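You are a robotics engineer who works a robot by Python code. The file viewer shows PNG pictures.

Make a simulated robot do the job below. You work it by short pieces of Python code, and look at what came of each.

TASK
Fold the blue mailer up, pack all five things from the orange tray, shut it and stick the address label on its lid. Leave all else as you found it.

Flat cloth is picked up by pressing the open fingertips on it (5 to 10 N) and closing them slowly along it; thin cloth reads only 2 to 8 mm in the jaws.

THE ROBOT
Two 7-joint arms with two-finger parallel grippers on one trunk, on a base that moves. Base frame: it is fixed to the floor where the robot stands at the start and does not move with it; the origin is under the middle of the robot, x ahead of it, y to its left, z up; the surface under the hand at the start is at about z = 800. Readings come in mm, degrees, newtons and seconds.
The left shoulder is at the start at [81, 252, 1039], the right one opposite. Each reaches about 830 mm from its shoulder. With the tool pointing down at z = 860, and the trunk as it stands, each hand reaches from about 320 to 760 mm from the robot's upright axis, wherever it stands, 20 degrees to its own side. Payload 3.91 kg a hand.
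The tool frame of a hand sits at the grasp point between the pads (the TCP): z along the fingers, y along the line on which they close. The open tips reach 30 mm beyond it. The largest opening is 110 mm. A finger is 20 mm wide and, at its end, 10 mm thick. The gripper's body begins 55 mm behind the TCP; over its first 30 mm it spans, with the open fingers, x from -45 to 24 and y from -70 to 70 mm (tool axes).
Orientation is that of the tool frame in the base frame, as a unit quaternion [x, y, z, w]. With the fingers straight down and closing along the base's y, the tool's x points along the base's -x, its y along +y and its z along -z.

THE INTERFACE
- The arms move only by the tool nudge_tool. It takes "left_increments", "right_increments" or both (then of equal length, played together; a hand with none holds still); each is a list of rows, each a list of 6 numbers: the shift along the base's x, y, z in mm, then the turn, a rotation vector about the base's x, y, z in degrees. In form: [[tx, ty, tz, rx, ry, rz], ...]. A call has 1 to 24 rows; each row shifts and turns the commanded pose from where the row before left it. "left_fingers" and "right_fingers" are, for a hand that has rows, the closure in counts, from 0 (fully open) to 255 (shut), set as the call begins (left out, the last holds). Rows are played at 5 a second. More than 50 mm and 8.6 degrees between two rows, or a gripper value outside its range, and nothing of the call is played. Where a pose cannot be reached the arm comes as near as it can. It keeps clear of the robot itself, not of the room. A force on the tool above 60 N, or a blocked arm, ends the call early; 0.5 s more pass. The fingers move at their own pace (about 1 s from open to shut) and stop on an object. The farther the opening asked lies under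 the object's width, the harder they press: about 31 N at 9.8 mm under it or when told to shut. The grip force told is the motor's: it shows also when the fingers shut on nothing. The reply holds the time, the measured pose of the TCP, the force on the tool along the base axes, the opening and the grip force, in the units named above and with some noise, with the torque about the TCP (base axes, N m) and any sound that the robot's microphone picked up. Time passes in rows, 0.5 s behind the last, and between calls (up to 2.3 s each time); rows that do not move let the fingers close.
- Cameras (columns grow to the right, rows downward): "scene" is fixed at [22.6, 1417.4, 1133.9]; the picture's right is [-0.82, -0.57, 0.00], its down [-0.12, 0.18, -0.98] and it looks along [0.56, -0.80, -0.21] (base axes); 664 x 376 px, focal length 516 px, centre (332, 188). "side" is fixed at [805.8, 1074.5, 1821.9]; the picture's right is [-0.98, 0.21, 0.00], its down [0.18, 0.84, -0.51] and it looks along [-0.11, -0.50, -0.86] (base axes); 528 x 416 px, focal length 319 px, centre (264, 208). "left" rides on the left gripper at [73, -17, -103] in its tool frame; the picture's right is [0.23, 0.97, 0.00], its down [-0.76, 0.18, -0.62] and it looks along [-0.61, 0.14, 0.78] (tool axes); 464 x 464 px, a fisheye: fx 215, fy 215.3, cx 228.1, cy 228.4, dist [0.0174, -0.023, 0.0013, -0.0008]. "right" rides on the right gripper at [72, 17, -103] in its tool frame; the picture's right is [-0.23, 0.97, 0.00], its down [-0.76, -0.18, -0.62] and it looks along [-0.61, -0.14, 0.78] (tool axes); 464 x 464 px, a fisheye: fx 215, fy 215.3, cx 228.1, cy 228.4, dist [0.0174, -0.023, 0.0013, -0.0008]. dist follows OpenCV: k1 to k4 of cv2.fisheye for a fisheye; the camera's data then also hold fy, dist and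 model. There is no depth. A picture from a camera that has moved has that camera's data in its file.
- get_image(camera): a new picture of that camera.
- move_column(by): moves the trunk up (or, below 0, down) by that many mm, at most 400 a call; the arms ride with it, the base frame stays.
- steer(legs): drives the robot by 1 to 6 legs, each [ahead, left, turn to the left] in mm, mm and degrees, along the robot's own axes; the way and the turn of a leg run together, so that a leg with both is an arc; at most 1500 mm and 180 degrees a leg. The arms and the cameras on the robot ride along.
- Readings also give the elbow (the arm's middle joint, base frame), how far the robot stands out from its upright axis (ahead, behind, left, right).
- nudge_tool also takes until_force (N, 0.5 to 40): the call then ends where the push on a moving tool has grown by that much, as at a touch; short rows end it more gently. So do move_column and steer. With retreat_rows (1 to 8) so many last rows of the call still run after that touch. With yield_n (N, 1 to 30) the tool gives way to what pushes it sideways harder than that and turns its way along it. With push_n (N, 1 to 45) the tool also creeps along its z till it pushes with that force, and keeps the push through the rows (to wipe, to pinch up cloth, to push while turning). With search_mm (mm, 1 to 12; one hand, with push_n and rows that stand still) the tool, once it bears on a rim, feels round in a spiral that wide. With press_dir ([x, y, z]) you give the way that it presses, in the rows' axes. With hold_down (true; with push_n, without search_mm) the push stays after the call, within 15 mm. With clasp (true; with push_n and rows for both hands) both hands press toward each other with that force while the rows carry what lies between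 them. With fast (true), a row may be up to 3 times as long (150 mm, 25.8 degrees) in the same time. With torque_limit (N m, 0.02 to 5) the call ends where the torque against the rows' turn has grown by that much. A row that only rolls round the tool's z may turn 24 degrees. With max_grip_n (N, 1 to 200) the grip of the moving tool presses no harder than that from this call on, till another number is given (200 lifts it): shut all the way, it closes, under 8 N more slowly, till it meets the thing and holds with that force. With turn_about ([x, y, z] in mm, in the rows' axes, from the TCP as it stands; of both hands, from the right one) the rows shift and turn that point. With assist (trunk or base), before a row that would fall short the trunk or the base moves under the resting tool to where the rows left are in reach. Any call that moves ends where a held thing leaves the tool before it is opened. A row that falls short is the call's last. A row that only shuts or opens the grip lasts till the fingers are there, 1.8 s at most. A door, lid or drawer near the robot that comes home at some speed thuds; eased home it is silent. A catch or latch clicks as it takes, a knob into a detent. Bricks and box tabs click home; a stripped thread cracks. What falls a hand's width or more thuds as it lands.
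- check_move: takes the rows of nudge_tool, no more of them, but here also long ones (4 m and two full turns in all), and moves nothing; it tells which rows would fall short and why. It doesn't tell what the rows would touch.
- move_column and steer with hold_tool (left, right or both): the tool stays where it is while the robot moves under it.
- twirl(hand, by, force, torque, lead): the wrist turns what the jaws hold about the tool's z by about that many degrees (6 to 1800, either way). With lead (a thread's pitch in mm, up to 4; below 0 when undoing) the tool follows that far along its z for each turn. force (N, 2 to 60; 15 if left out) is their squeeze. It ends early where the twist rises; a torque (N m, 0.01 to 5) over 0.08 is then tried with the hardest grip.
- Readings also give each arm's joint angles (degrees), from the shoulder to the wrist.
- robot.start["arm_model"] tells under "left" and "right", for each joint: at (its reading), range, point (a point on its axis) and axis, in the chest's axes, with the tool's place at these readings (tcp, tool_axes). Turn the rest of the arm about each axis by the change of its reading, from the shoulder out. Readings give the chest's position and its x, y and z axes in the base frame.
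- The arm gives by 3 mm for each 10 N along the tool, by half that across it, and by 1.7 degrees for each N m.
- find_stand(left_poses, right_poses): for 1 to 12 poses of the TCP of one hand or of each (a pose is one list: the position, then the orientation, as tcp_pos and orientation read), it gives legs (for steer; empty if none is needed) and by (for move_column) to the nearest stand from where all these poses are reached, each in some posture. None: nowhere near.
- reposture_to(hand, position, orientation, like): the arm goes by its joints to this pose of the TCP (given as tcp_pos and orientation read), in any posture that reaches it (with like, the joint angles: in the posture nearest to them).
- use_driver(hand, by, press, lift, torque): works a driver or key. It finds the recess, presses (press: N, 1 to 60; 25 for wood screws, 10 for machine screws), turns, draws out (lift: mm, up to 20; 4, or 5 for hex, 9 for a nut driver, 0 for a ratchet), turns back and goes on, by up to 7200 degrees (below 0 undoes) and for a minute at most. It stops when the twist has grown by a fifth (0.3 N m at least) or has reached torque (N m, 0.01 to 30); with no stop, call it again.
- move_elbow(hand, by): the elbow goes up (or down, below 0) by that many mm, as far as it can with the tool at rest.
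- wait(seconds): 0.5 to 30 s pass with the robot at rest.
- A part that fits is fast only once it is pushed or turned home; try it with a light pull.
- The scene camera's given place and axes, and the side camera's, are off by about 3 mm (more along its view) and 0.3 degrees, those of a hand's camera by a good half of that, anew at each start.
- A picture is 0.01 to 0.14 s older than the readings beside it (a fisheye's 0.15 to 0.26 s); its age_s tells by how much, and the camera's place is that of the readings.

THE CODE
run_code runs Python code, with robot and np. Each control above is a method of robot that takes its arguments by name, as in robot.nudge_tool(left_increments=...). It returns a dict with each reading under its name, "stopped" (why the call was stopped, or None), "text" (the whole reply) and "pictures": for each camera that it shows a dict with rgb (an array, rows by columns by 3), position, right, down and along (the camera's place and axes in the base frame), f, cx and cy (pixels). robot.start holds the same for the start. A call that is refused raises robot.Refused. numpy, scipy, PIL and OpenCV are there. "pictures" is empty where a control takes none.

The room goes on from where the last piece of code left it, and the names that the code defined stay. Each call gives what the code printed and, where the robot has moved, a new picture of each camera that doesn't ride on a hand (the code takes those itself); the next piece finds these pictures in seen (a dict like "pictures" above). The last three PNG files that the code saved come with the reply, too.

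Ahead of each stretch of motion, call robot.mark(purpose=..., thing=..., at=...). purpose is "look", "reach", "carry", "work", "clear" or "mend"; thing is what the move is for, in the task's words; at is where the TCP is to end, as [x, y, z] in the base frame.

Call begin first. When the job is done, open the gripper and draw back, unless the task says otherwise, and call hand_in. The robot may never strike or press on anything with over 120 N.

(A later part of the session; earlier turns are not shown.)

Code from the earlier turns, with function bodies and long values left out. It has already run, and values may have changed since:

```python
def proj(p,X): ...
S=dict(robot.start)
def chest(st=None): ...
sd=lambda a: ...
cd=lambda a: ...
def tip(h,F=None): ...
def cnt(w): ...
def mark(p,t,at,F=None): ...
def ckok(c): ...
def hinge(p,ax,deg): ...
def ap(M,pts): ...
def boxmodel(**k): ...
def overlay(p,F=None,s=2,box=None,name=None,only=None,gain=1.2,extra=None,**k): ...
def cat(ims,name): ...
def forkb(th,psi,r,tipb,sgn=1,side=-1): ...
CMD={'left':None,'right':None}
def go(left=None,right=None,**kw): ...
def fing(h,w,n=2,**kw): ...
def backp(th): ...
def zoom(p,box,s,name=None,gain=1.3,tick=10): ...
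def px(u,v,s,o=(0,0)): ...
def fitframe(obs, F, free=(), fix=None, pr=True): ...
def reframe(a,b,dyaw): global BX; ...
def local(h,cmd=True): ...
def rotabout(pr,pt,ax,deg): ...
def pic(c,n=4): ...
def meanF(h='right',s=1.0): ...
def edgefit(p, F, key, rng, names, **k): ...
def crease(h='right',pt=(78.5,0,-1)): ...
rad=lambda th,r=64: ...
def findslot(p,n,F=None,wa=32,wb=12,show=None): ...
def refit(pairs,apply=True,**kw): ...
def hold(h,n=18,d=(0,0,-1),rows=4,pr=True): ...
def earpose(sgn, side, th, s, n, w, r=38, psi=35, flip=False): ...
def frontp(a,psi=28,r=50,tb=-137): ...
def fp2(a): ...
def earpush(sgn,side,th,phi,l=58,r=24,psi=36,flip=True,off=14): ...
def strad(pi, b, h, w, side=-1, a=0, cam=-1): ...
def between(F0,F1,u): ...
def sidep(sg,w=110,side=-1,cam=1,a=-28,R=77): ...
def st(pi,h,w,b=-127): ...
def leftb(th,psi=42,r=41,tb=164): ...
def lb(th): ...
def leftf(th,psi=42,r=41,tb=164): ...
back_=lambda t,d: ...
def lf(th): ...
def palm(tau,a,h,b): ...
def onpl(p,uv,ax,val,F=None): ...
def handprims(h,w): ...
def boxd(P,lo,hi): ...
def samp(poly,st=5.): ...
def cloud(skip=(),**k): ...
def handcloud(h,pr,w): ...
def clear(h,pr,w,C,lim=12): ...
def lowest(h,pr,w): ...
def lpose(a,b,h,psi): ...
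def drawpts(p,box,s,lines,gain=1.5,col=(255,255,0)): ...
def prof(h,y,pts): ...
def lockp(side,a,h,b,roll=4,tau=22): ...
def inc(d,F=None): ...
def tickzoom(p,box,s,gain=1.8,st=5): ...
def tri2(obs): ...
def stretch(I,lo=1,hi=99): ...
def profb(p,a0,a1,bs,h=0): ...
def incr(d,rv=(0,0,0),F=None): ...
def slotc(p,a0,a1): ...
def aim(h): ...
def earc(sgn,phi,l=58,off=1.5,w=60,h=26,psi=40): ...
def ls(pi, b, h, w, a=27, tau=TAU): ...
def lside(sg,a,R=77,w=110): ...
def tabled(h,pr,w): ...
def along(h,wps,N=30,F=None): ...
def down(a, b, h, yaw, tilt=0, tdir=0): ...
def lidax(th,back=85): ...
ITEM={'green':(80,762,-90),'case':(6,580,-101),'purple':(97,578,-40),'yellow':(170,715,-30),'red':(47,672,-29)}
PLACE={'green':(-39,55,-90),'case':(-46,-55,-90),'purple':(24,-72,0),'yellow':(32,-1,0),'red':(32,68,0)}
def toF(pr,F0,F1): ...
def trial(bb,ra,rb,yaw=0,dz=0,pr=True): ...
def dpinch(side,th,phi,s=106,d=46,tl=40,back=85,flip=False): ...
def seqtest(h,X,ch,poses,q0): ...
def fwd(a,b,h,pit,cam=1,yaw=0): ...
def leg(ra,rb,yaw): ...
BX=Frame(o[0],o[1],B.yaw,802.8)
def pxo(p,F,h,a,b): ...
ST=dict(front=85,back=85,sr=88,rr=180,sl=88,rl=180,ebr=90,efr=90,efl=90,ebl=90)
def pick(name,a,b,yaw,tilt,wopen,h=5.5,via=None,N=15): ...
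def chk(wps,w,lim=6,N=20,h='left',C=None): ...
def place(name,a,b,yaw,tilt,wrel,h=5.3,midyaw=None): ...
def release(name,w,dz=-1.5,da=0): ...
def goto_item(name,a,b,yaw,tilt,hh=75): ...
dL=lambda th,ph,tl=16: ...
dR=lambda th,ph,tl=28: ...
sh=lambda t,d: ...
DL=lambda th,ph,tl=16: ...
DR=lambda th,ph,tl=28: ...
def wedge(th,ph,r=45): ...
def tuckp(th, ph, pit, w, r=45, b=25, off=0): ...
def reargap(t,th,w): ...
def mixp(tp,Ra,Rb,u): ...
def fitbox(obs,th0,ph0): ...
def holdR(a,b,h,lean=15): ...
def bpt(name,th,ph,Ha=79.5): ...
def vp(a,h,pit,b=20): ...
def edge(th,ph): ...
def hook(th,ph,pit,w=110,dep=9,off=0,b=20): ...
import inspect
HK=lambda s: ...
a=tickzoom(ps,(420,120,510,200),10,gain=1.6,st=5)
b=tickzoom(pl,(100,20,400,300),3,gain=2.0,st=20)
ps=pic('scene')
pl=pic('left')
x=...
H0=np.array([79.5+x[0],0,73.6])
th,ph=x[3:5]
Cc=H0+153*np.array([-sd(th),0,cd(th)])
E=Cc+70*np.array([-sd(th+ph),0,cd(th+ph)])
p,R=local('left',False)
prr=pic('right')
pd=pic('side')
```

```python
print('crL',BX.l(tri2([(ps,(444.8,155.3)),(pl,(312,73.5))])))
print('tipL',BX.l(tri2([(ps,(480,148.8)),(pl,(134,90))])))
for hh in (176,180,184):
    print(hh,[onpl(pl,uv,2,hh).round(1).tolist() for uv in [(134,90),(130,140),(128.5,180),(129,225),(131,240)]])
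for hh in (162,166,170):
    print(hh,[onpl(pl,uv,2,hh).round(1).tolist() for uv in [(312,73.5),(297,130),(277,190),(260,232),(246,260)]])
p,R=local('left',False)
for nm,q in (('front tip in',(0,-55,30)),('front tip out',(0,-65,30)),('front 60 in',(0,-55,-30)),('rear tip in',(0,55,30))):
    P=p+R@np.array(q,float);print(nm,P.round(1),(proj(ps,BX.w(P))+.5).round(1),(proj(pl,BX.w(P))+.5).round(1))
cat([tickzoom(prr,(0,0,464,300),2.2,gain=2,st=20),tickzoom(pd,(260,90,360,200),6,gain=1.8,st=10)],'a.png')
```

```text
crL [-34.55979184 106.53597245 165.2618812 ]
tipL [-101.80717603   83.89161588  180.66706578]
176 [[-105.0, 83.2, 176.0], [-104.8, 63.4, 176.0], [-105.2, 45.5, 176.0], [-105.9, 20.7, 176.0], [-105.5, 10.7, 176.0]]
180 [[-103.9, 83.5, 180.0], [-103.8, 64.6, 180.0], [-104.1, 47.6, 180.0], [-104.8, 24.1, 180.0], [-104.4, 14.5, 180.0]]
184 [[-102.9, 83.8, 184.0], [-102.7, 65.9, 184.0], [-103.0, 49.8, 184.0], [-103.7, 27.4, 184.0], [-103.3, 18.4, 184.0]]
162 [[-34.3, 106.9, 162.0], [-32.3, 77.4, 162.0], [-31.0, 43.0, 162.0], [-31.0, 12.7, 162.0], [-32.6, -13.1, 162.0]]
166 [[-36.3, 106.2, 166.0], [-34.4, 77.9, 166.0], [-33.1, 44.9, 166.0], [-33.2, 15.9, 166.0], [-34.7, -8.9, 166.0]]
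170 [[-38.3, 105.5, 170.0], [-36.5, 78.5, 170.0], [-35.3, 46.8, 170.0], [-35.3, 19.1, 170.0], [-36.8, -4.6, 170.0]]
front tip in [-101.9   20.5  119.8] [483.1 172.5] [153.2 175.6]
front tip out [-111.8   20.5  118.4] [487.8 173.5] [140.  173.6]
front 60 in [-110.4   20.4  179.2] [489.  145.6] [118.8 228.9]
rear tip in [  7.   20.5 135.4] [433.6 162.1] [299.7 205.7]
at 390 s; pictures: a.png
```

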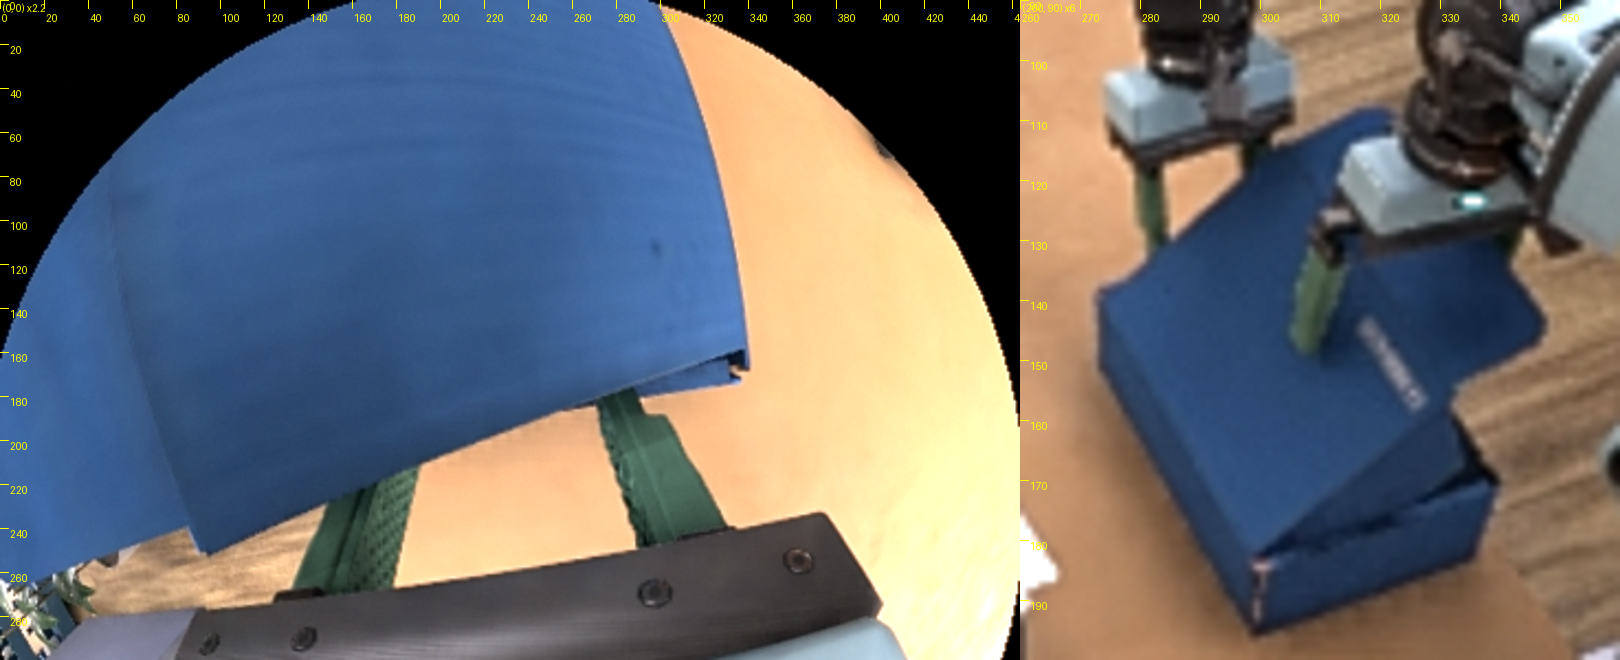

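```python
HH=np.array([87.,0,73.6])
SEQ2=[(53,24,92,30,5),(53,24,98,15,3),(52.5,27,98,15,-3),(51.5,38,93,14,-4),(51,50,86,13,-3),(52,65,78,12,-2),(54,80,72,11,-2),(56,92,69,10,-1),(58,104,68,9,0)]
for s in SEQ2:
    t=HK(s);T=t[0]+30*t[1][:,2];y=t[1][:,1]*np.sign(t[1][0,1])
    print(s,'edge',edge(s[0],s[1]).round(0)[[0,2]],'tip',T.round(0)[[0,2]],'front',(T-55*y).round(0)[[0,2]],'rear',(T+55*y).round(0)[[0,2]],reargap(t,s[0],110))
print('cmd vs meas',local('left',True)[0],local('left',False)[0])
go(left=[HK(s) for s in SEQ2],dry=True)
```

```text
(53, 24, 92, 30, 5) edge [-103.  181.] tip [-55. 150.] front [-110.  152.] rear [ -0. 148.] (np.float64(5.2), np.float64(39.0))
(53, 24, 98, 15, 3) edge [-103.  181.] tip [-55. 159.] front [-109.  167.] rear [ -0. 152.] (np.float64(8.4), np.float64(36.0))
(52.5, 27, 98, 15, -3) edge [-103.  179.] tip [-49. 157.] front [-103.  164.] rear [  6. 149.] (np.float64(8.9), np.float64(43.0))
(51.5, 38, 93, 14, -4) edge [-103.  169.] tip [-45. 152.] front [-100.  155.] rear [ 10. 150.] (np.float64(9.7), np.float64(45.0))
(51, 50, 86, 13, -3) edge [-101.  157.] tip [-43. 148.] front [-98. 144.] rear [ 12. 151.] (np.float64(11.9), np.float64(46.0))
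(52, 65, 78, 12, -2) edge [-96. 136.] tip [-38. 136.] front [-92. 125.] rear [ 15. 147.] (np.float64(12.5), np.float64(51.0))
(54, 80, 72, 11, -2) edge [-87. 115.] tip [-30. 122.] front [-83. 105.] rear [ 22. 139.] (np.float64(13.1), np.float64(62.0))
(56, 92, 69, 10, -1) edge [-77. 100.] tip [-22. 110.] front [-73.  91.] rear [ 30. 130.] (np.float64(13.1), np.float64(74.0))
(58, 104, 68, 9, 0) edge [-64.  88.] tip [-11. 100.] front [-62.  79.] rear [ 40. 121.] (np.float64(13.6), np.float64(88.0))
cmd vs meas [-53.17735903  20.         159.12245989] [-51.72818599  20.41383881 157.3       ]
8 rows every row is in reach
at 390 s; pictures: scene, side
```

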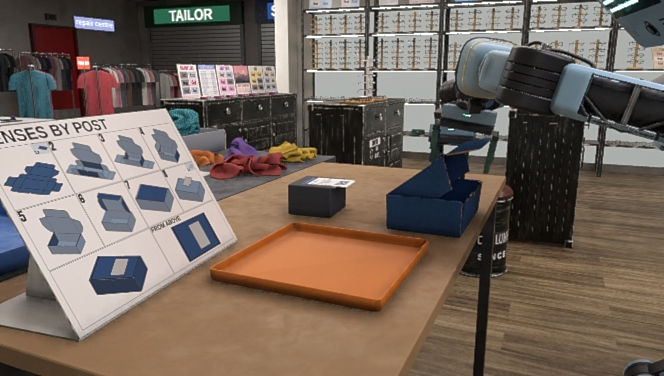

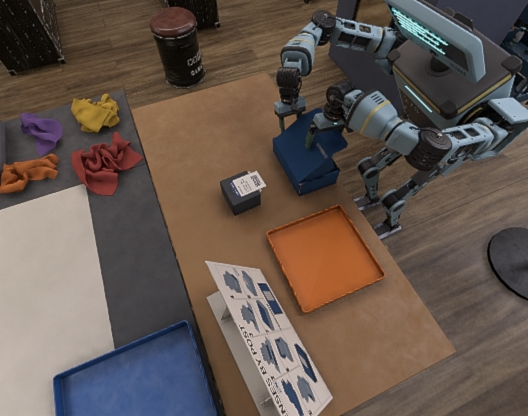

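```python
mark('mend','tuck flap of the mailer lid',HK(SEQ2[1])[0])
r=go(left=[HK(s) for s in SEQ2[:2]],n=6)
ps=pic('scene');pl=pic('left')
cat([tickzoom(ps,(420,110,510,200),9,gain=1.6,st=5),tickzoom(pl,(100,20,400,300),3,gain=2.0,st=20)],'a.png')
```

```text
t 391.2 stopped None
  left tip [-55.6  21.5 158.2] z [-0.14 -0.   -0.99] F [-0.2  0.2 -0.1] M [0.   0.02 0.04] w 109.9 g 0.1 q [137, 3, -87, 62, 108, -103, -29]
  right tip [   0.5 -125.    73.7] z [ 0.01  0.27 -0.96] F [-1.1 -2.3 23.7] M [0.24 0.35 0.02] w 59.7 g 0.6 q [137, 33, -104, 80, -66, 74, -46]
  > left joints allow a turn about the tool's z of: [140.0, -220.0]
at 391 s; pictures: scene, side, a.png
```

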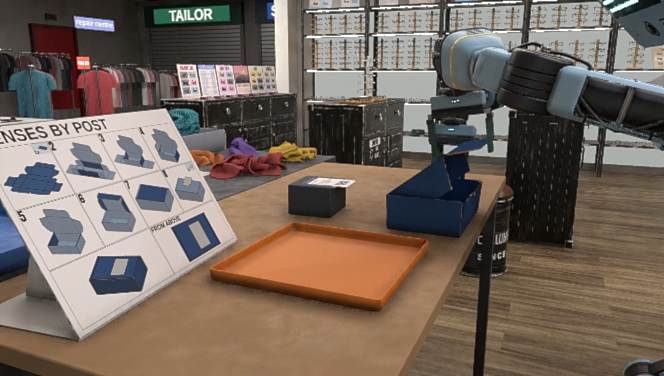

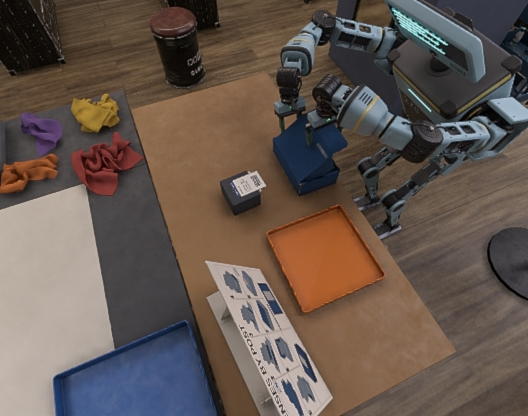

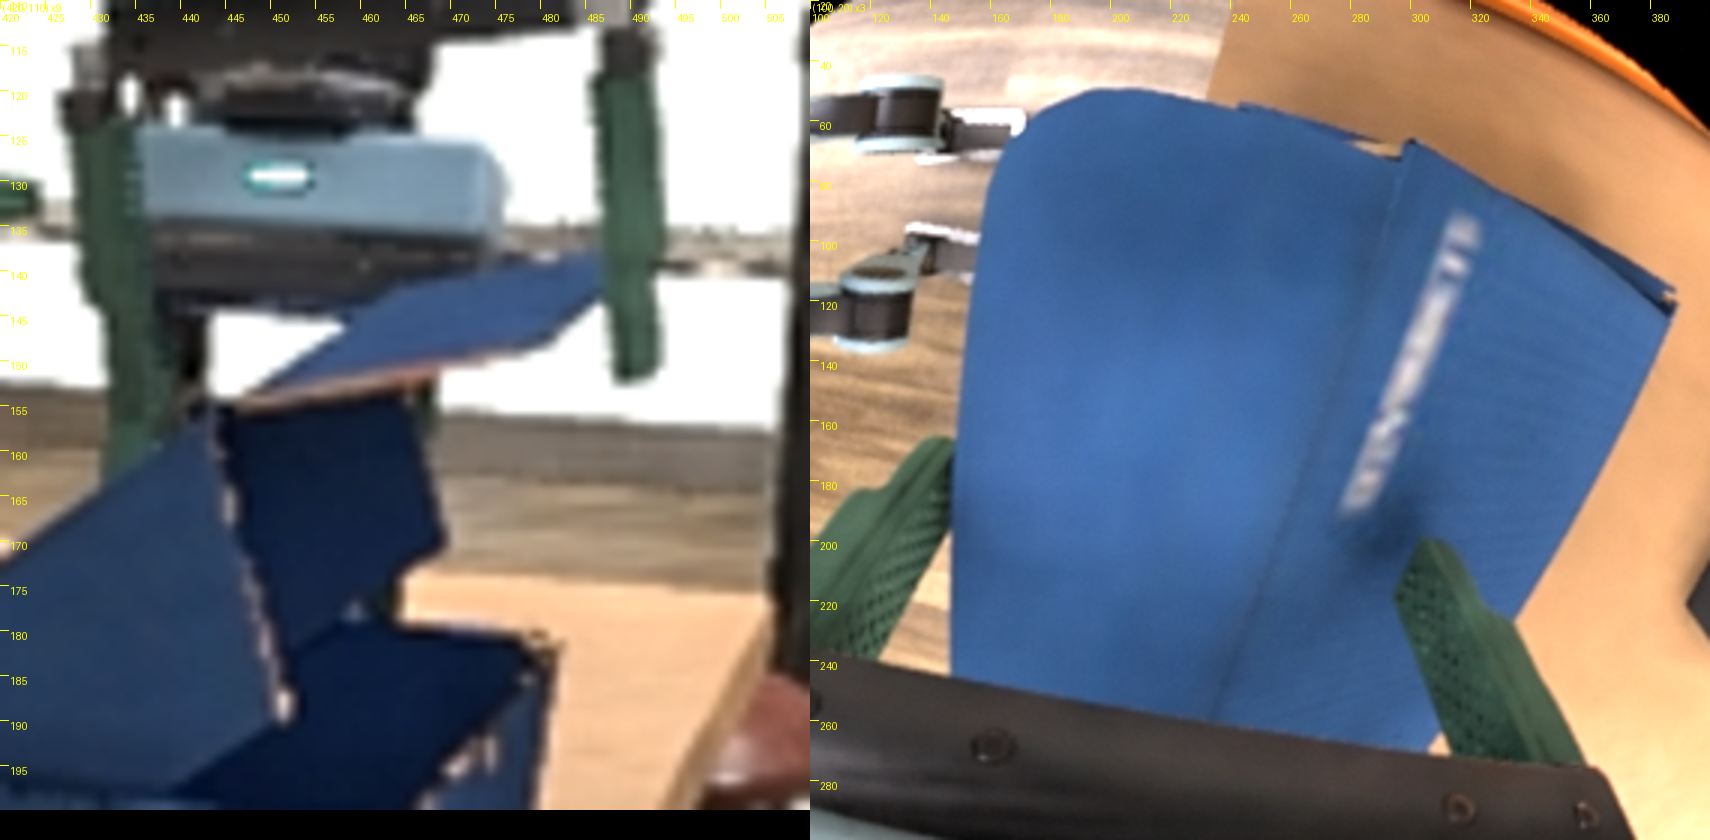

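```python
mark('work','tuck flap of the mailer lid',HK(SEQ2[4])[0])
r=go(left=[HK(s) for s in SEQ2[2:5]],n=8,until_force=24)
ps=pic('scene');pl=pic('left')
cat([tickzoom(ps,(410,110,510,210),8.5,gain=1.6,st=5),tickzoom(pl,(100,20,400,300),3,gain=2.0,st=20)],'a.png')
```

```text
t 393.2 stopped None
  left tip [-41.7  20.  147.4] z [ 0.07  0.   -1.  ] F [ 0.3 -0.4 -0.1] M [-0.03  0.01 -0.02] w 109.9 g 0.1 q [139, 7, -91, 74, 101, -94, -23]
  right tip [   0.5 -124.9   73.7] z [ 0.01  0.27 -0.96] F [-0.7 -0.2 23.3] M [0.19 0.32 0.02] w 59.7 g 0.3 q [137, 33, -104, 80, -66, 74, -46]
  > left joints allow a turn about the tool's z of: [150.0, -200.0]
at 393 s; pictures: scene, side, a.png
```

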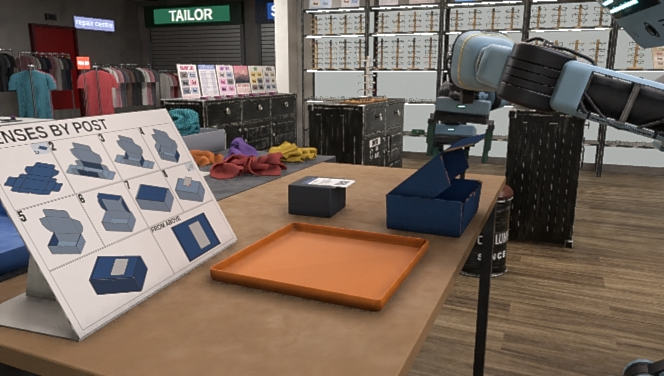

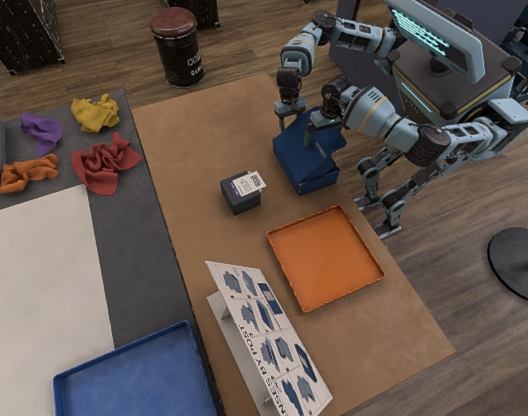

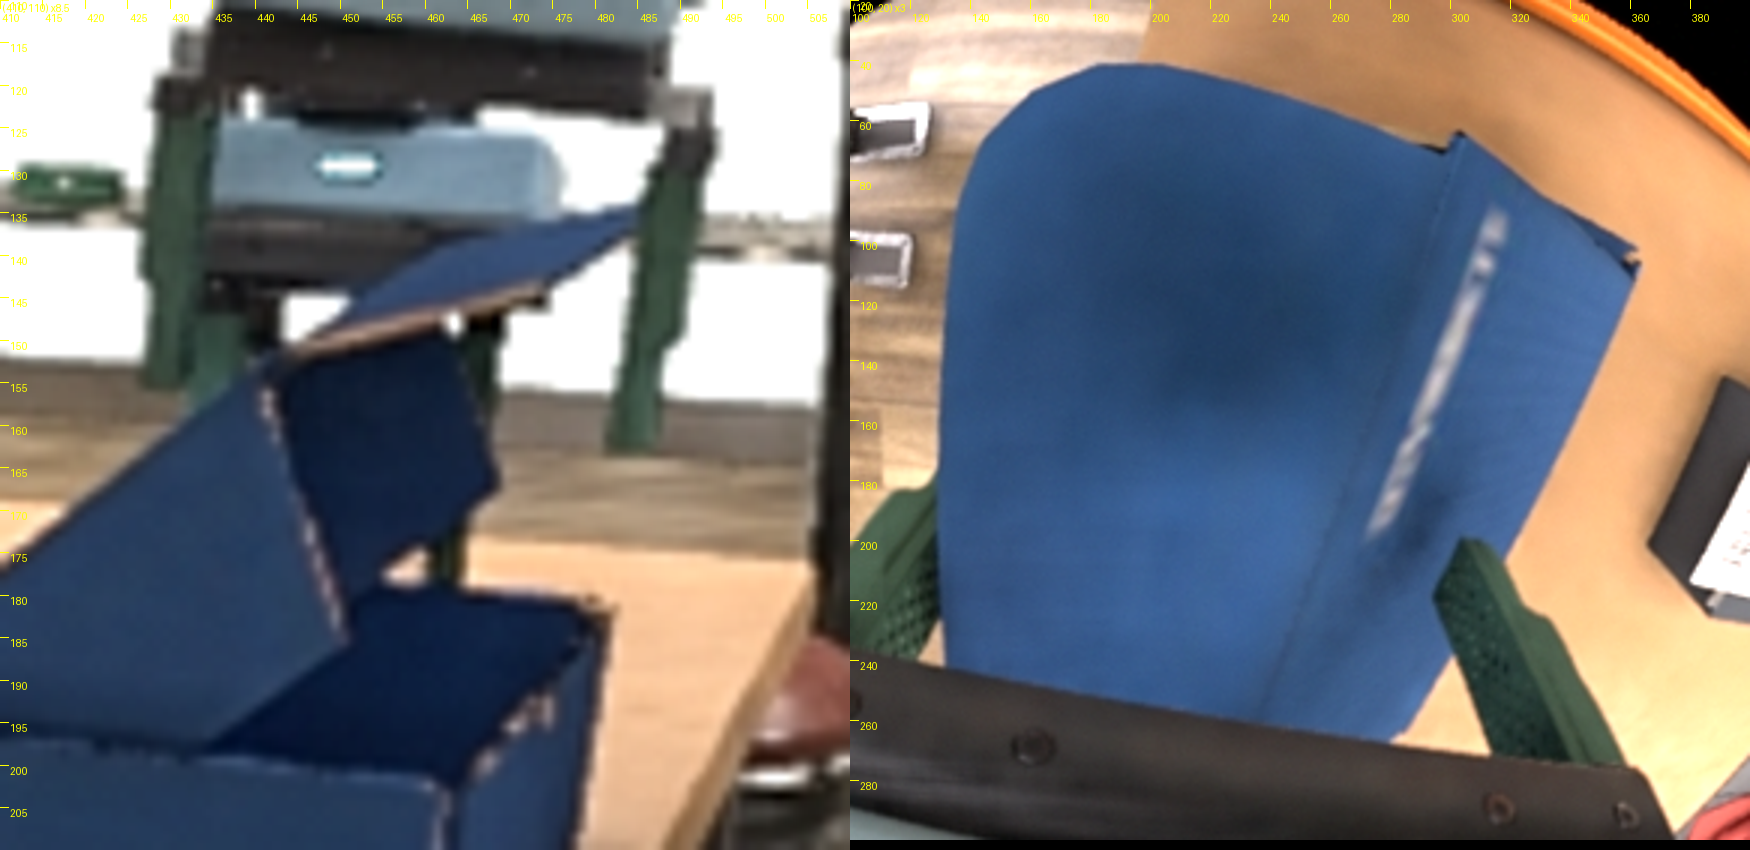

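```python
print('crL',BX.l(tri2([(ps,(442.5,152.3)),(pl,(299.5,70))])).round(1))
print('tipL',BX.l(tri2([(ps,(475.5,143.5)),(pl,(135.5,91))])).round(1))
print([onpl(pl,uv,2,189).round(1).tolist() for uv in [(135.5,91),(131,140),(129.3,180),(130,225),(131.5,240)]])
p,R=local('left',False);print('finger face at h189',(p+R@np.array([0,-55,-15.])).round(1))
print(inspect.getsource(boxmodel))
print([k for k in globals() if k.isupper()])
def corner(th,ph,pit,dep=83,off=0,w=110): return hook(th,ph,pit,w=w,dep=dep,off=off)
SEQ3=[(50,24,76,70,2),(50,24,72,83,0),(50,40,70,83,-1),(49.5,55,66,83,-1),(49,70,57,83,-1),(48,82,48,83,-1),(48,90,42,83,-1)]
for s in SEQ3:
    t=HK(s);T=t[0]+30*t[1][:,2];y=t[1][:,1]*np.sign(t[1][0,1])
    print(s,'edge',edge(s[0],s[1]).round(0)[[0,2]],'tip',T.round(0)[[0,2]],'front out',(T-65*y).round(0)[[0,2]],'rear',(T+55*y).round(0)[[0,2]],reargap(t,s[0],110))
for k in (5,6,7): go(left=[HK(s) for s in SEQ3[:k]],dry=True)
```

```text
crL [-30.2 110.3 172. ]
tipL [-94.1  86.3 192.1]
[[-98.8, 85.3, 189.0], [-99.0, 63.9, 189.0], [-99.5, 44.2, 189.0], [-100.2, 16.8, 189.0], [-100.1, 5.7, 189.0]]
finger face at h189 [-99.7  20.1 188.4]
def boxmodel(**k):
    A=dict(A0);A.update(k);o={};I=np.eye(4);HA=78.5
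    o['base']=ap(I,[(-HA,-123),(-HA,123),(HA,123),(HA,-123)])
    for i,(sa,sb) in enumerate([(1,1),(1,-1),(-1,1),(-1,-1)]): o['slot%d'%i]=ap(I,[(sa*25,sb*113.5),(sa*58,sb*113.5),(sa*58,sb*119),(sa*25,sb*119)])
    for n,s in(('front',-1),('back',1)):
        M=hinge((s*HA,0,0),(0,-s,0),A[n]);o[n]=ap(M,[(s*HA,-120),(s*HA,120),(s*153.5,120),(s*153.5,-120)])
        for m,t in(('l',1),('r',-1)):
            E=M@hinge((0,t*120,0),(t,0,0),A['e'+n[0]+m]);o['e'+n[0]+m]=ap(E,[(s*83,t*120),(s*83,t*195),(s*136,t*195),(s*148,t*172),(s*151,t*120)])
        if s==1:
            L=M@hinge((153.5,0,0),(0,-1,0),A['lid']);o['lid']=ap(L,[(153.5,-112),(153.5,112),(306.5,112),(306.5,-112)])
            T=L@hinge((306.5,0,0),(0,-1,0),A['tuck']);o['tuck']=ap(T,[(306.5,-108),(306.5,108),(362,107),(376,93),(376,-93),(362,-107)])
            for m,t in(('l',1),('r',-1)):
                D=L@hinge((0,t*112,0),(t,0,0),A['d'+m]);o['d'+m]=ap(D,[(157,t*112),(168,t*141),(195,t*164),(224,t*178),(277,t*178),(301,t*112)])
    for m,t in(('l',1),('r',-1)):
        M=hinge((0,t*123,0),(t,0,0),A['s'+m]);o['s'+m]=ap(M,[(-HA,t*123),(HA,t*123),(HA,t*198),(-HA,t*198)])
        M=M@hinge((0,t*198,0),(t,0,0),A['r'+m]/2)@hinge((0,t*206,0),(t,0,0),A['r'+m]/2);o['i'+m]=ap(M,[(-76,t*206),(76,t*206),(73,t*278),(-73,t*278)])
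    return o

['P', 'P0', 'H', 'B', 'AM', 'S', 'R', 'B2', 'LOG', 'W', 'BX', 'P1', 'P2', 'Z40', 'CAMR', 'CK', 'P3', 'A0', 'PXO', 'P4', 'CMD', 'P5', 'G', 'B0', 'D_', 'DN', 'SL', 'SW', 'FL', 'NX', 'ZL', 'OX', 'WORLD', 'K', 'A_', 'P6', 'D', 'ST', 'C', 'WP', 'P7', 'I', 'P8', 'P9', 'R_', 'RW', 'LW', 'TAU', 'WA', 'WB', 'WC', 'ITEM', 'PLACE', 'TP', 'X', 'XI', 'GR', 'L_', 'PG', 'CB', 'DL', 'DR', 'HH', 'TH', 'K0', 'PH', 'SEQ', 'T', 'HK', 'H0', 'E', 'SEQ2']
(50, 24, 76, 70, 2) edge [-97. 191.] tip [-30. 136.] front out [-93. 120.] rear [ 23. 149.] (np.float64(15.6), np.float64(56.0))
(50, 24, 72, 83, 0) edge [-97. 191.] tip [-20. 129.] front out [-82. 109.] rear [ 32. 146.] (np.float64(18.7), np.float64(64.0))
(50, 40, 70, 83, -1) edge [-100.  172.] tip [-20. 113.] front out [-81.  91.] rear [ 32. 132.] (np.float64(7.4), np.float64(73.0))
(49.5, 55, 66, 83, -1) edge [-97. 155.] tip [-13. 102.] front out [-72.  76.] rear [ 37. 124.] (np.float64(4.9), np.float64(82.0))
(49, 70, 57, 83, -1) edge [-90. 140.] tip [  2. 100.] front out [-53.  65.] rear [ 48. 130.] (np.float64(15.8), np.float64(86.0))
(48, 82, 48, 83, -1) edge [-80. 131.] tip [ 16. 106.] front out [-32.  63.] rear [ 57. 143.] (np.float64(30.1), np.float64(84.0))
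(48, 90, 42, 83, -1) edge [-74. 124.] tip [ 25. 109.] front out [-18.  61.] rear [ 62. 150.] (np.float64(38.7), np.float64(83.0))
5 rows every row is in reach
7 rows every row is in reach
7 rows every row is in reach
at 393 s; pictures: scene, side
```

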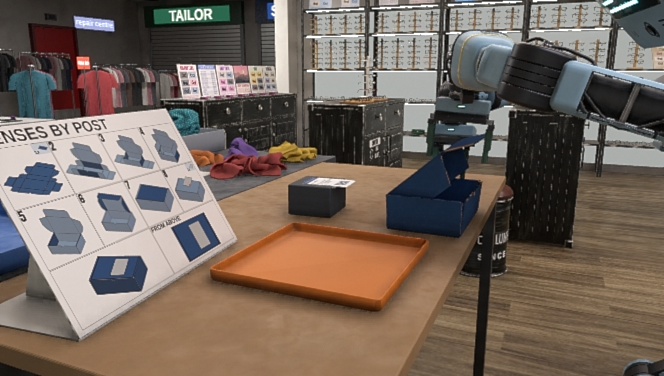

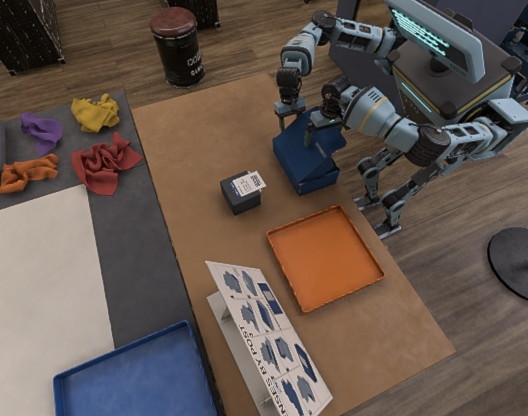

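```python
print(ITEM,PLACE)
SEQ3=[(50.5,24,76,66,2),(50.5,24,70,82,1),(50,40,66,83,-1),(49.5,55,61,83,-1),(49,70,54,83,-1),(48.5,82,46,83,-1),(48,92,38,83,-1)]
for s in SEQ3:
    t=HK(s);T=t[0]+30*t[1][:,2];y=t[1][:,1]*np.sign(t[1][0,1])
    Cq=cloud(skip=('lid','tuck'),**dict(ST,back=88,lid=s[0]+2,dl=88,dr=88,tuck=s[1]))
    print(s,'edge',edge(s[0],s[1]).round(0)[[0,2]],'front out',(T-65*y).round(0)[[0,2]],reargap(t,s[0],110)[0],clear('left',t,110,Cq,16))
try: print(seqtest('left',BX,chest(),[HK(s) for s in SEQ3],np.array(S['left_joint angles'])))
except Exception as e: print(e)
go(left=[HK(s) for s in SEQ3],dry=True,n=16)
```

```text
{'green': (80, 762, -90), 'case': (6, 580, -101), 'purple': (97, 578, -40), 'yellow': (170, 715, -30), 'red': (47, 672, -29)} {'green': (-39, 55, -90), 'case': (-46, -55, -90), 'purple': (24, -72, 0), 'yellow': (32, -1, 0), 'red': (32, 68, 0)}
(50.5, 24, 76, 66, 2) edge [-99. 190.] front out [-95. 122.] 16.9 []
(50.5, 24, 70, 82, 1) edge [-99. 190.] front out [-82. 109.] 21.6 []
(50, 40, 66, 83, -1) edge [-100.  172.] front out [-75.  92.] 16.2 []
(49.5, 55, 61, 83, -1) edge [-97. 155.] front out [-65.  78.] 15.3 []
(49, 70, 54, 83, -1) edge [-90. 140.] front out [-49.  67.] 21.4 []
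(48.5, 82, 46, 83, -1) edge [-81. 130.] front out [-30.  63.] 32.5 []
(48, 92, 38, 83, -1) edge [-72. 122.] front out [-12.  64.] 44.3 []
[' 0.0 [140, 9, -93, 82, 93, -88, -18]', ' 0.0 [140, 10, -94, 86, 87, -85, -14]', ' 0.0 [139, 11, -96, 89, 82, -82, -11]', ' 0.0 [139, 11, -98, 92, 76, -80, -7]', ' 0.0 [139, 11, -100, 95, 68, -78, -3]', ' 0.0 [139, 11, -103, 97, 59, -77, 3]', ' 0.0 [139, 11, -105, 100, 50, -77, 8]']
16 rows every row is in reach
at 393 s; pictures: scene, side
```

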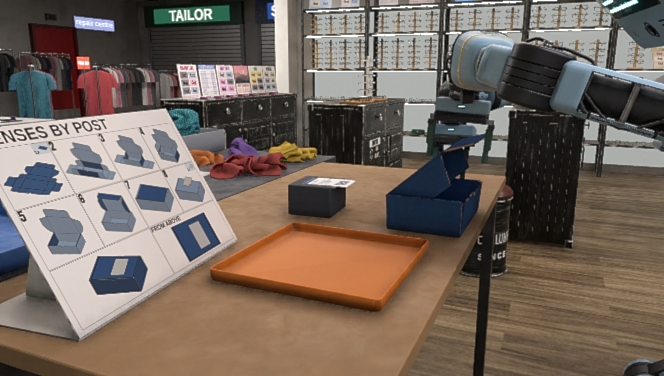

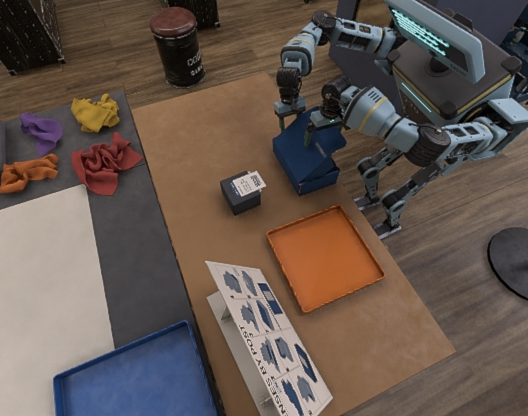

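```python
mark('work','tuck flap of the mailer lid',HK(SEQ3[3])[0])
r=go(left=[HK(s) for s in SEQ3[:4]],n=13,until_force=26)
ps=pic('scene');pl=pic('left')
cat([tickzoom(ps,(400,100,520,220),7,gain=1.6,st=10),tickzoom(pl,(60,0,400,300),2.8,gain=2.0,st=20)],'a.png')
```

```text
t 396.3 stopped None
  left tip [ -9.6  20.2 109.5] z [ 0.48 -0.   -0.88] F [-4.9  0.7  1.9] M [-0.08  0.11 -0.11] w 109.9 g 0.1 q [139, 11, -98, 92, 77, -79, -7]
  right tip [   0.6 -125.    73.7] z [ 0.01  0.27 -0.96] F [-0.1 -1.  23.4] M [0.23 0.37 0.02] w 59.7 g 0.4 q [137, 33, -104, 80, -66, 74, -46]
  > left joints allow a turn about the tool's z of: [160.0, -200.0]
at 396 s; pictures: scene, side, a.png
```

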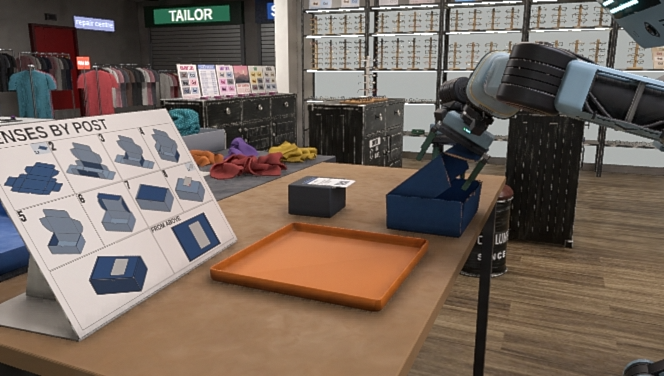

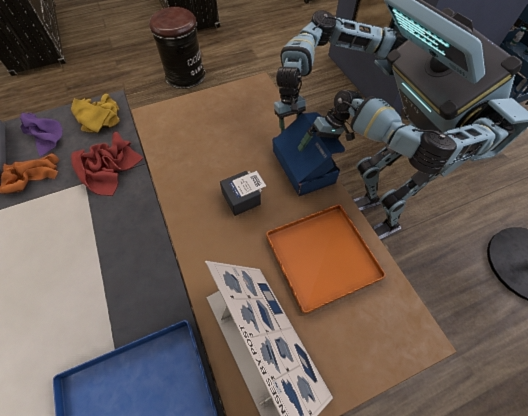

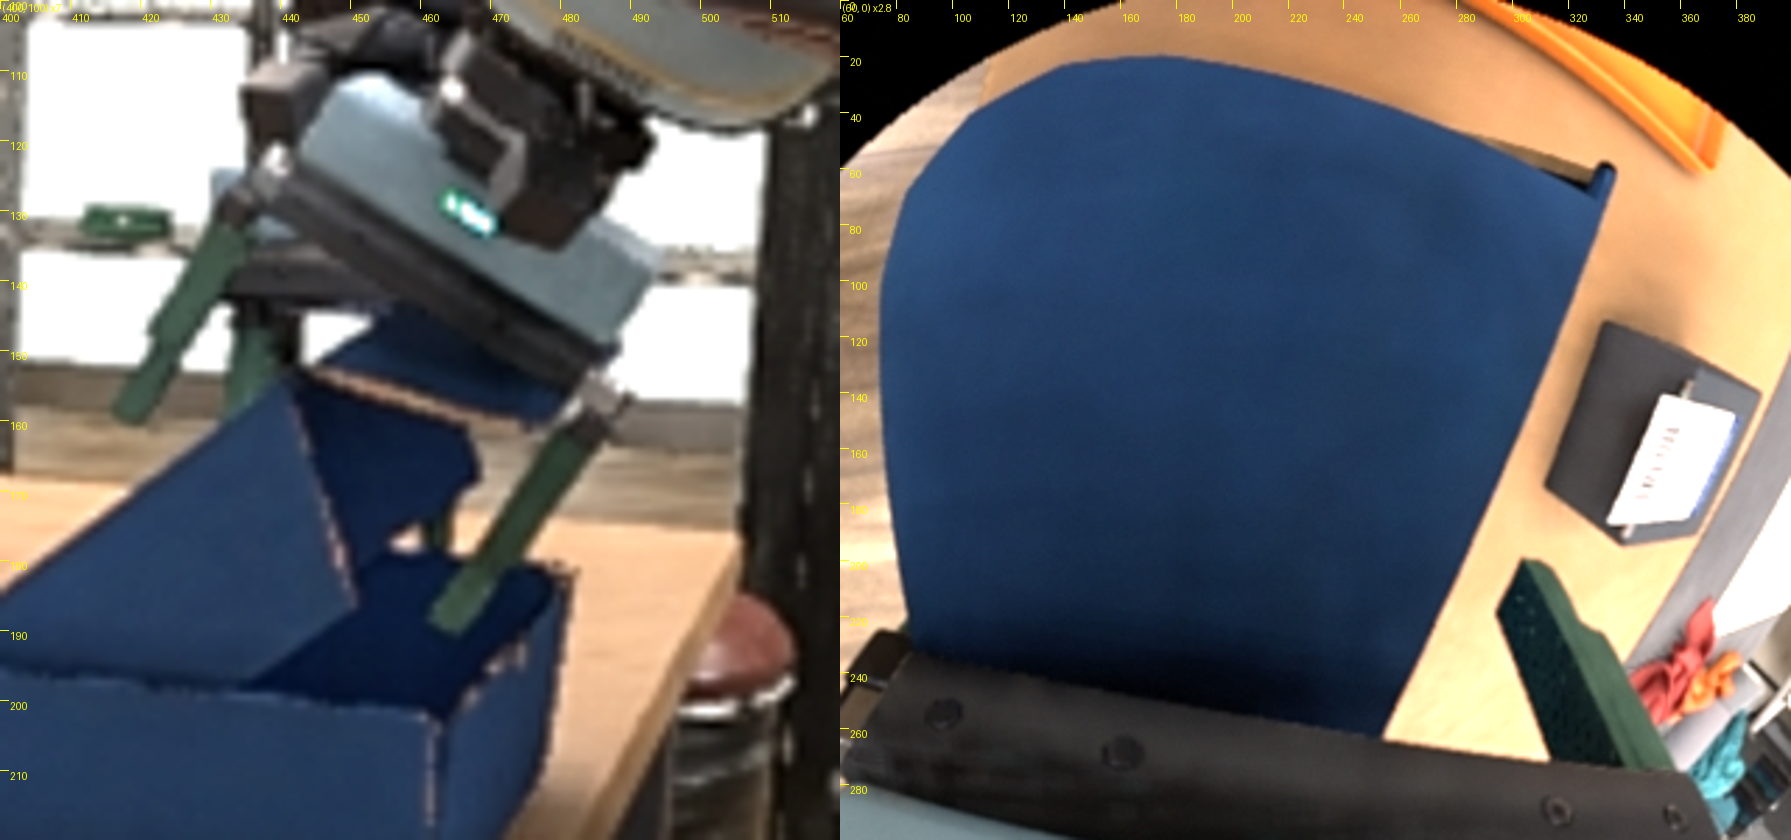

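```python
mark('work','tuck flap of the mailer lid',HK(SEQ3[6])[0])
r=go(left=[HK(s) for s in SEQ3[4:]],n=9,until_force=12)
ps=pic('scene');pl=pic('left')
cat([tickzoom(ps,(400,100,520,220),7,gain=1.6,st=10),tickzoom(pl,(60,0,400,300),2.8,gain=2.0,st=20)],'a.png')
```

```text
t 398.6 stopped None
  left tip [ 27.3  18.7 113. ] z [ 0.78 -0.   -0.62] F [-3.2  0.3  1.4] M [-0.02  0.13 -0.15] w 109.9 g 0.0 q [140, 11, -107, 100, 51, -76, 8]
  right tip [   0.6 -125.    73.7] z [ 0.01  0.27 -0.96] F [ 0.  -1.3 22.9] M [0.2  0.36 0.  ] w 59.7 g 0.5 q [137, 33, -104, 80, -66, 74, -46]
  > left joints allow a turn about the tool's z of: [190.0, -230.0]
at 399 s; pictures: scene, side, a.png
```

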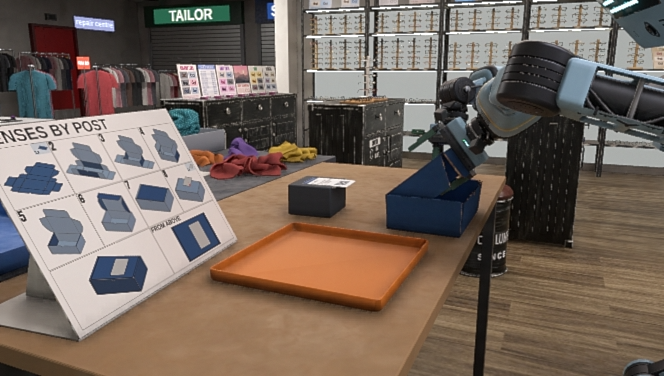

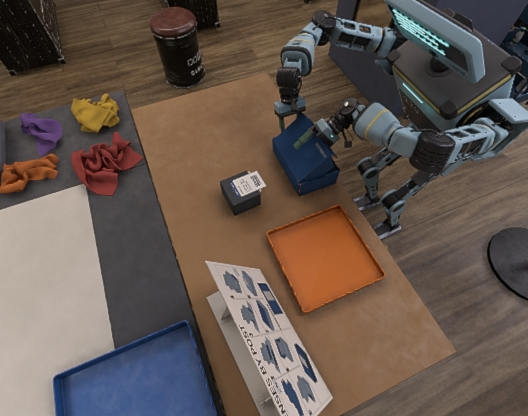

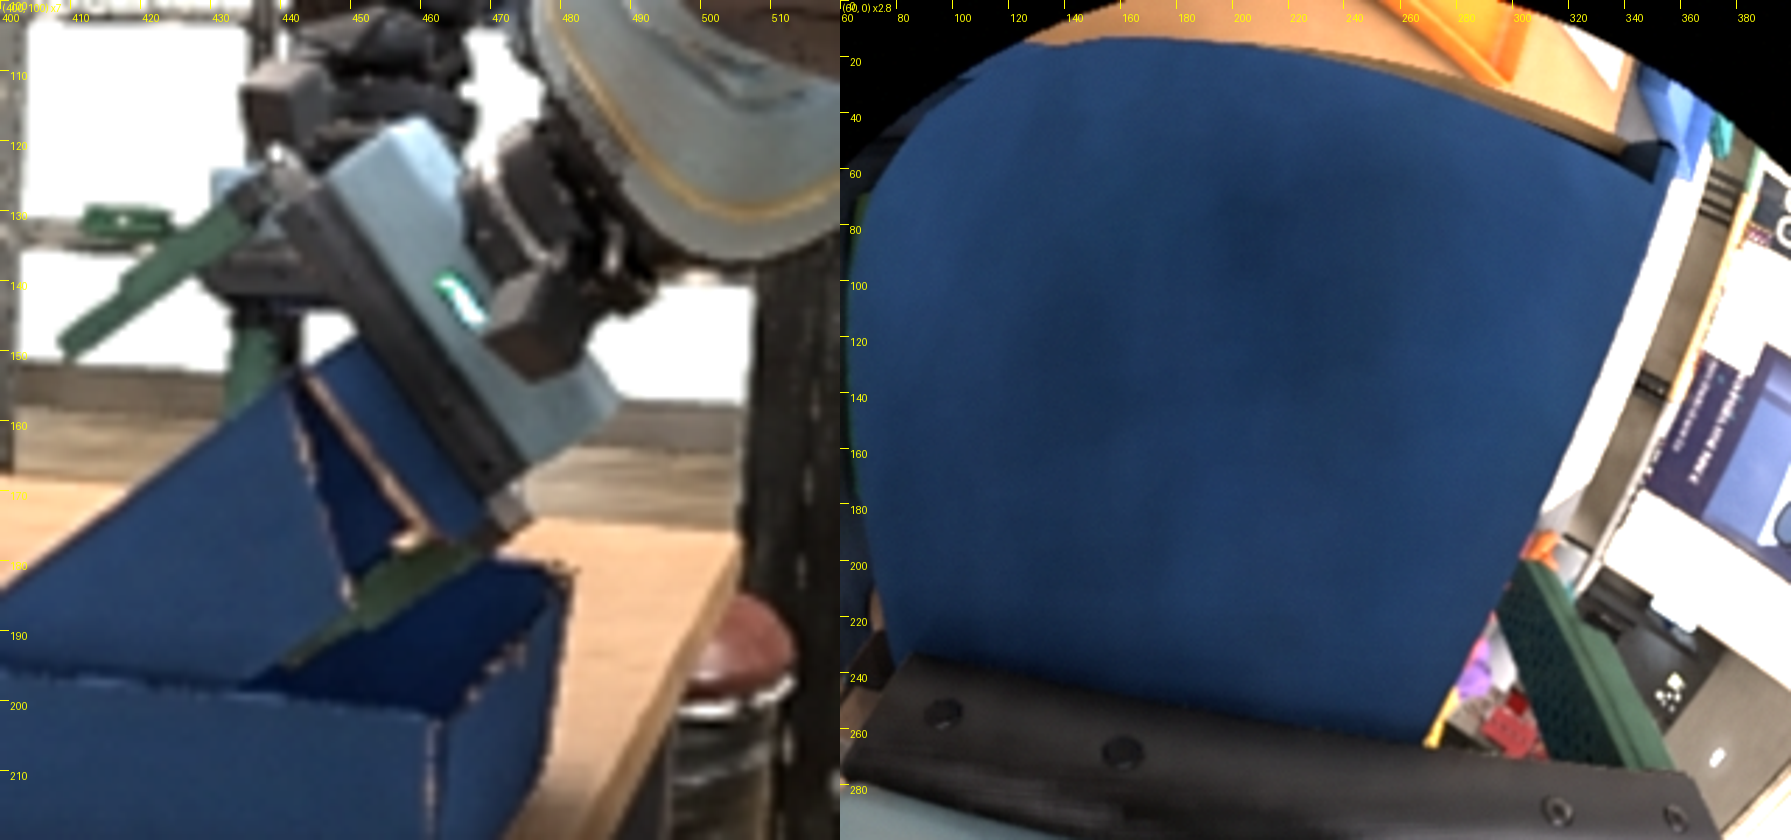

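```python
SEQ4=[(49.5,74,51,80,3),(49.5,60,68,50,4),(49.5,60,82,17,4)]
for s in SEQ4:
    t=HK(s);T=t[0]+30*t[1][:,2];y=t[1][:,1]*np.sign(t[1][0,1]);print(s,'front out',(T-65*y).round(0)[[0,2]],reargap(t,s[0],110))
mark('reach','tuck flap of the mailer lid',HK(SEQ4[-1])[0])
r=go(left=[HK(s) for s in SEQ4],n=11)
ps=pic('scene');pl=pic('left')
cat([tickzoom(ps,(400,100,520,220),7,gain=1.6,st=10),tickzoom(pl,(60,0,400,300),2.8,gain=2.0,st=20)],'a.png')
```

```text
(49.5, 74, 51, 80, 3) front out [-48.  63.] (np.float64(21.1), np.float64(79.0))
(49.5, 60, 68, 50, 4) front out [-90.  98.] (np.float64(8.1), np.float64(58.0))
(49.5, 60, 82, 17, 4) front out [-108.  131.] (np.float64(5.4), np.float64(47.0))
t 401.1 stopped None
  left tip [-43.   18.7 139.8] z [ 0.14  0.   -0.99] F [0.3 0.3 0. ] M [ 0.03  0.03 -0.08] w 109.9 g 0.1 q [139, 8, -92, 78, 98, -91, -20]
  right tip [   0.6 -125.2   73.7] z [ 0.01  0.27 -0.96] F [-0.2 -2.  23.7] M [ 0.2   0.31 -0.03] w 59.7 g 0.1 q [137, 33, -104, 80, -66, 74, -46]
  > left joints allow a turn about the tool's z of: [150.0, -210.0]
at 401 s; pictures: scene, side, a.png
```

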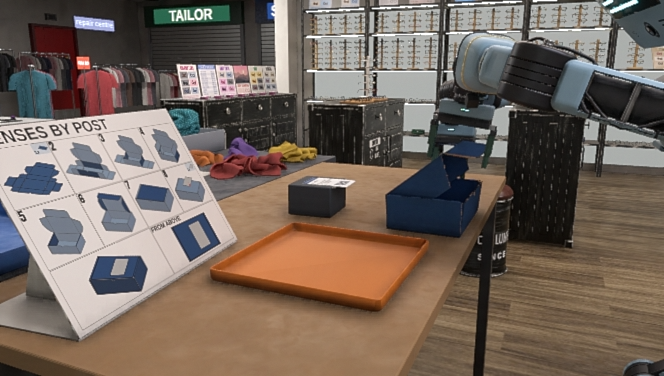

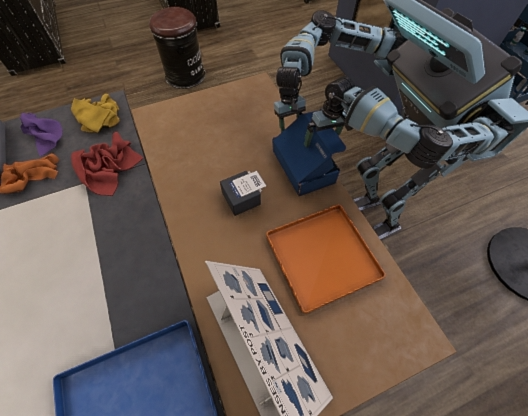

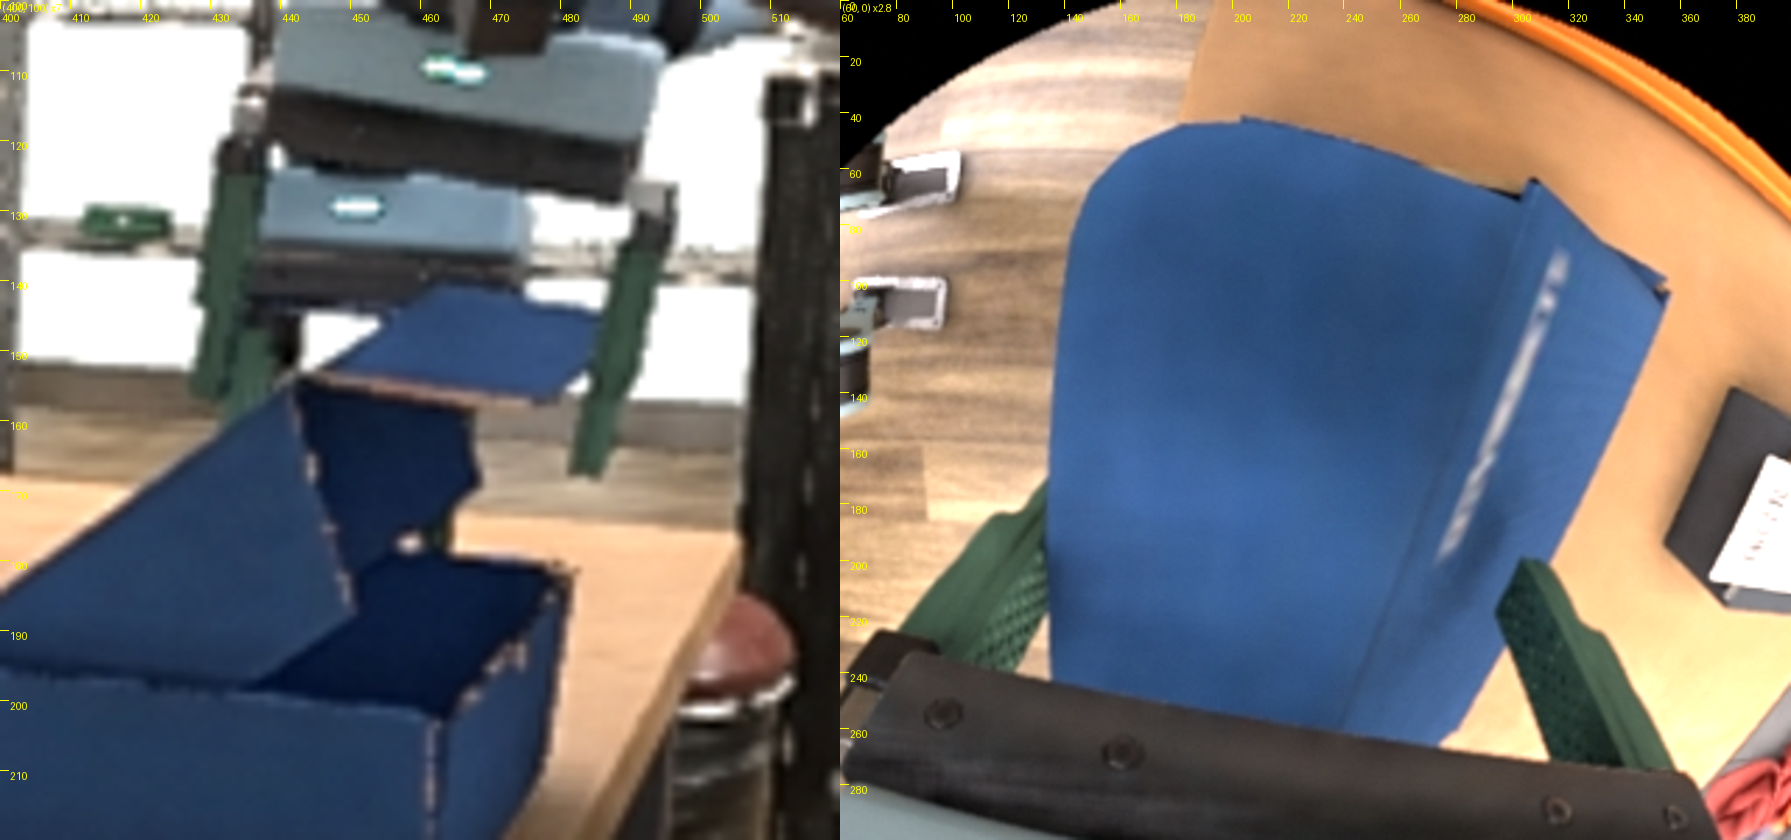

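```python
cr=BX.l(tri2([(ps,(443,153.2)),(pl,(303,71))]));tl=BX.l(tri2([(ps,(478,157)),(pl,(143,84))]));print(cr.round(1),tl.round(1))
for hh in (163,166,169): print([onpl(pl,uv,2,hh).round(1).tolist() for uv in [(143,84),(137,130),(134.5,175),(134.5,210),(135.5,240)]])
print([onpl(pl,uv,2,171.5).round(1).tolist() for uv in [(303,71),(287,120),(269,180),(252,222),(238,256)]])
print(edge(50,45),wedge(50,45)[0])
p,R=local('left',False);print('finger face',[(p+R@np.array([0,-55,z_])).round(1) for z_ in (30,0,-20)],'rear',(p+R@np.array([0,55,30.])).round(1))
```

```text
[-31.  108.  169.7] [-99.9  85.8 164. ]
[[-102.8, 85.3, 163.0], [-103.3, 61.8, 163.0], [-103.7, 36.3, 163.0], [-104.0, 12.6, 163.0], [-104.5, -12.3, 163.0]]
[[-102.1, 85.4, 166.0], [-102.6, 62.6, 166.0], [-103.0, 37.8, 166.0], [-103.3, 14.8, 166.0], [-103.8, -9.4, 166.0]]
[[-101.5, 85.6, 169.0], [-101.9, 63.4, 169.0], [-102.3, 39.3, 169.0], [-102.6, 17.0, 169.0], [-103.1, -6.6, 169.0]]
[[-33.1, 107.5, 171.5], [-33.2, 81.3, 171.5], [-31.7, 47.7, 171.5], [-32.7, 18.6, 171.5], [-33.6, -11.6, 171.5]]
[-99.93842866   0.         165.84560229] [-30.2047998    0.         171.94650428]
finger face [array([-97.4,  18.7, 132.2]), array([-101.6,   18.7,  161.9]), array([-104.3,   18.6,  181.7])] rear [ 11.5  18.7 147.4]
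at 401 s; pictures: none, as the robot has not moved
```

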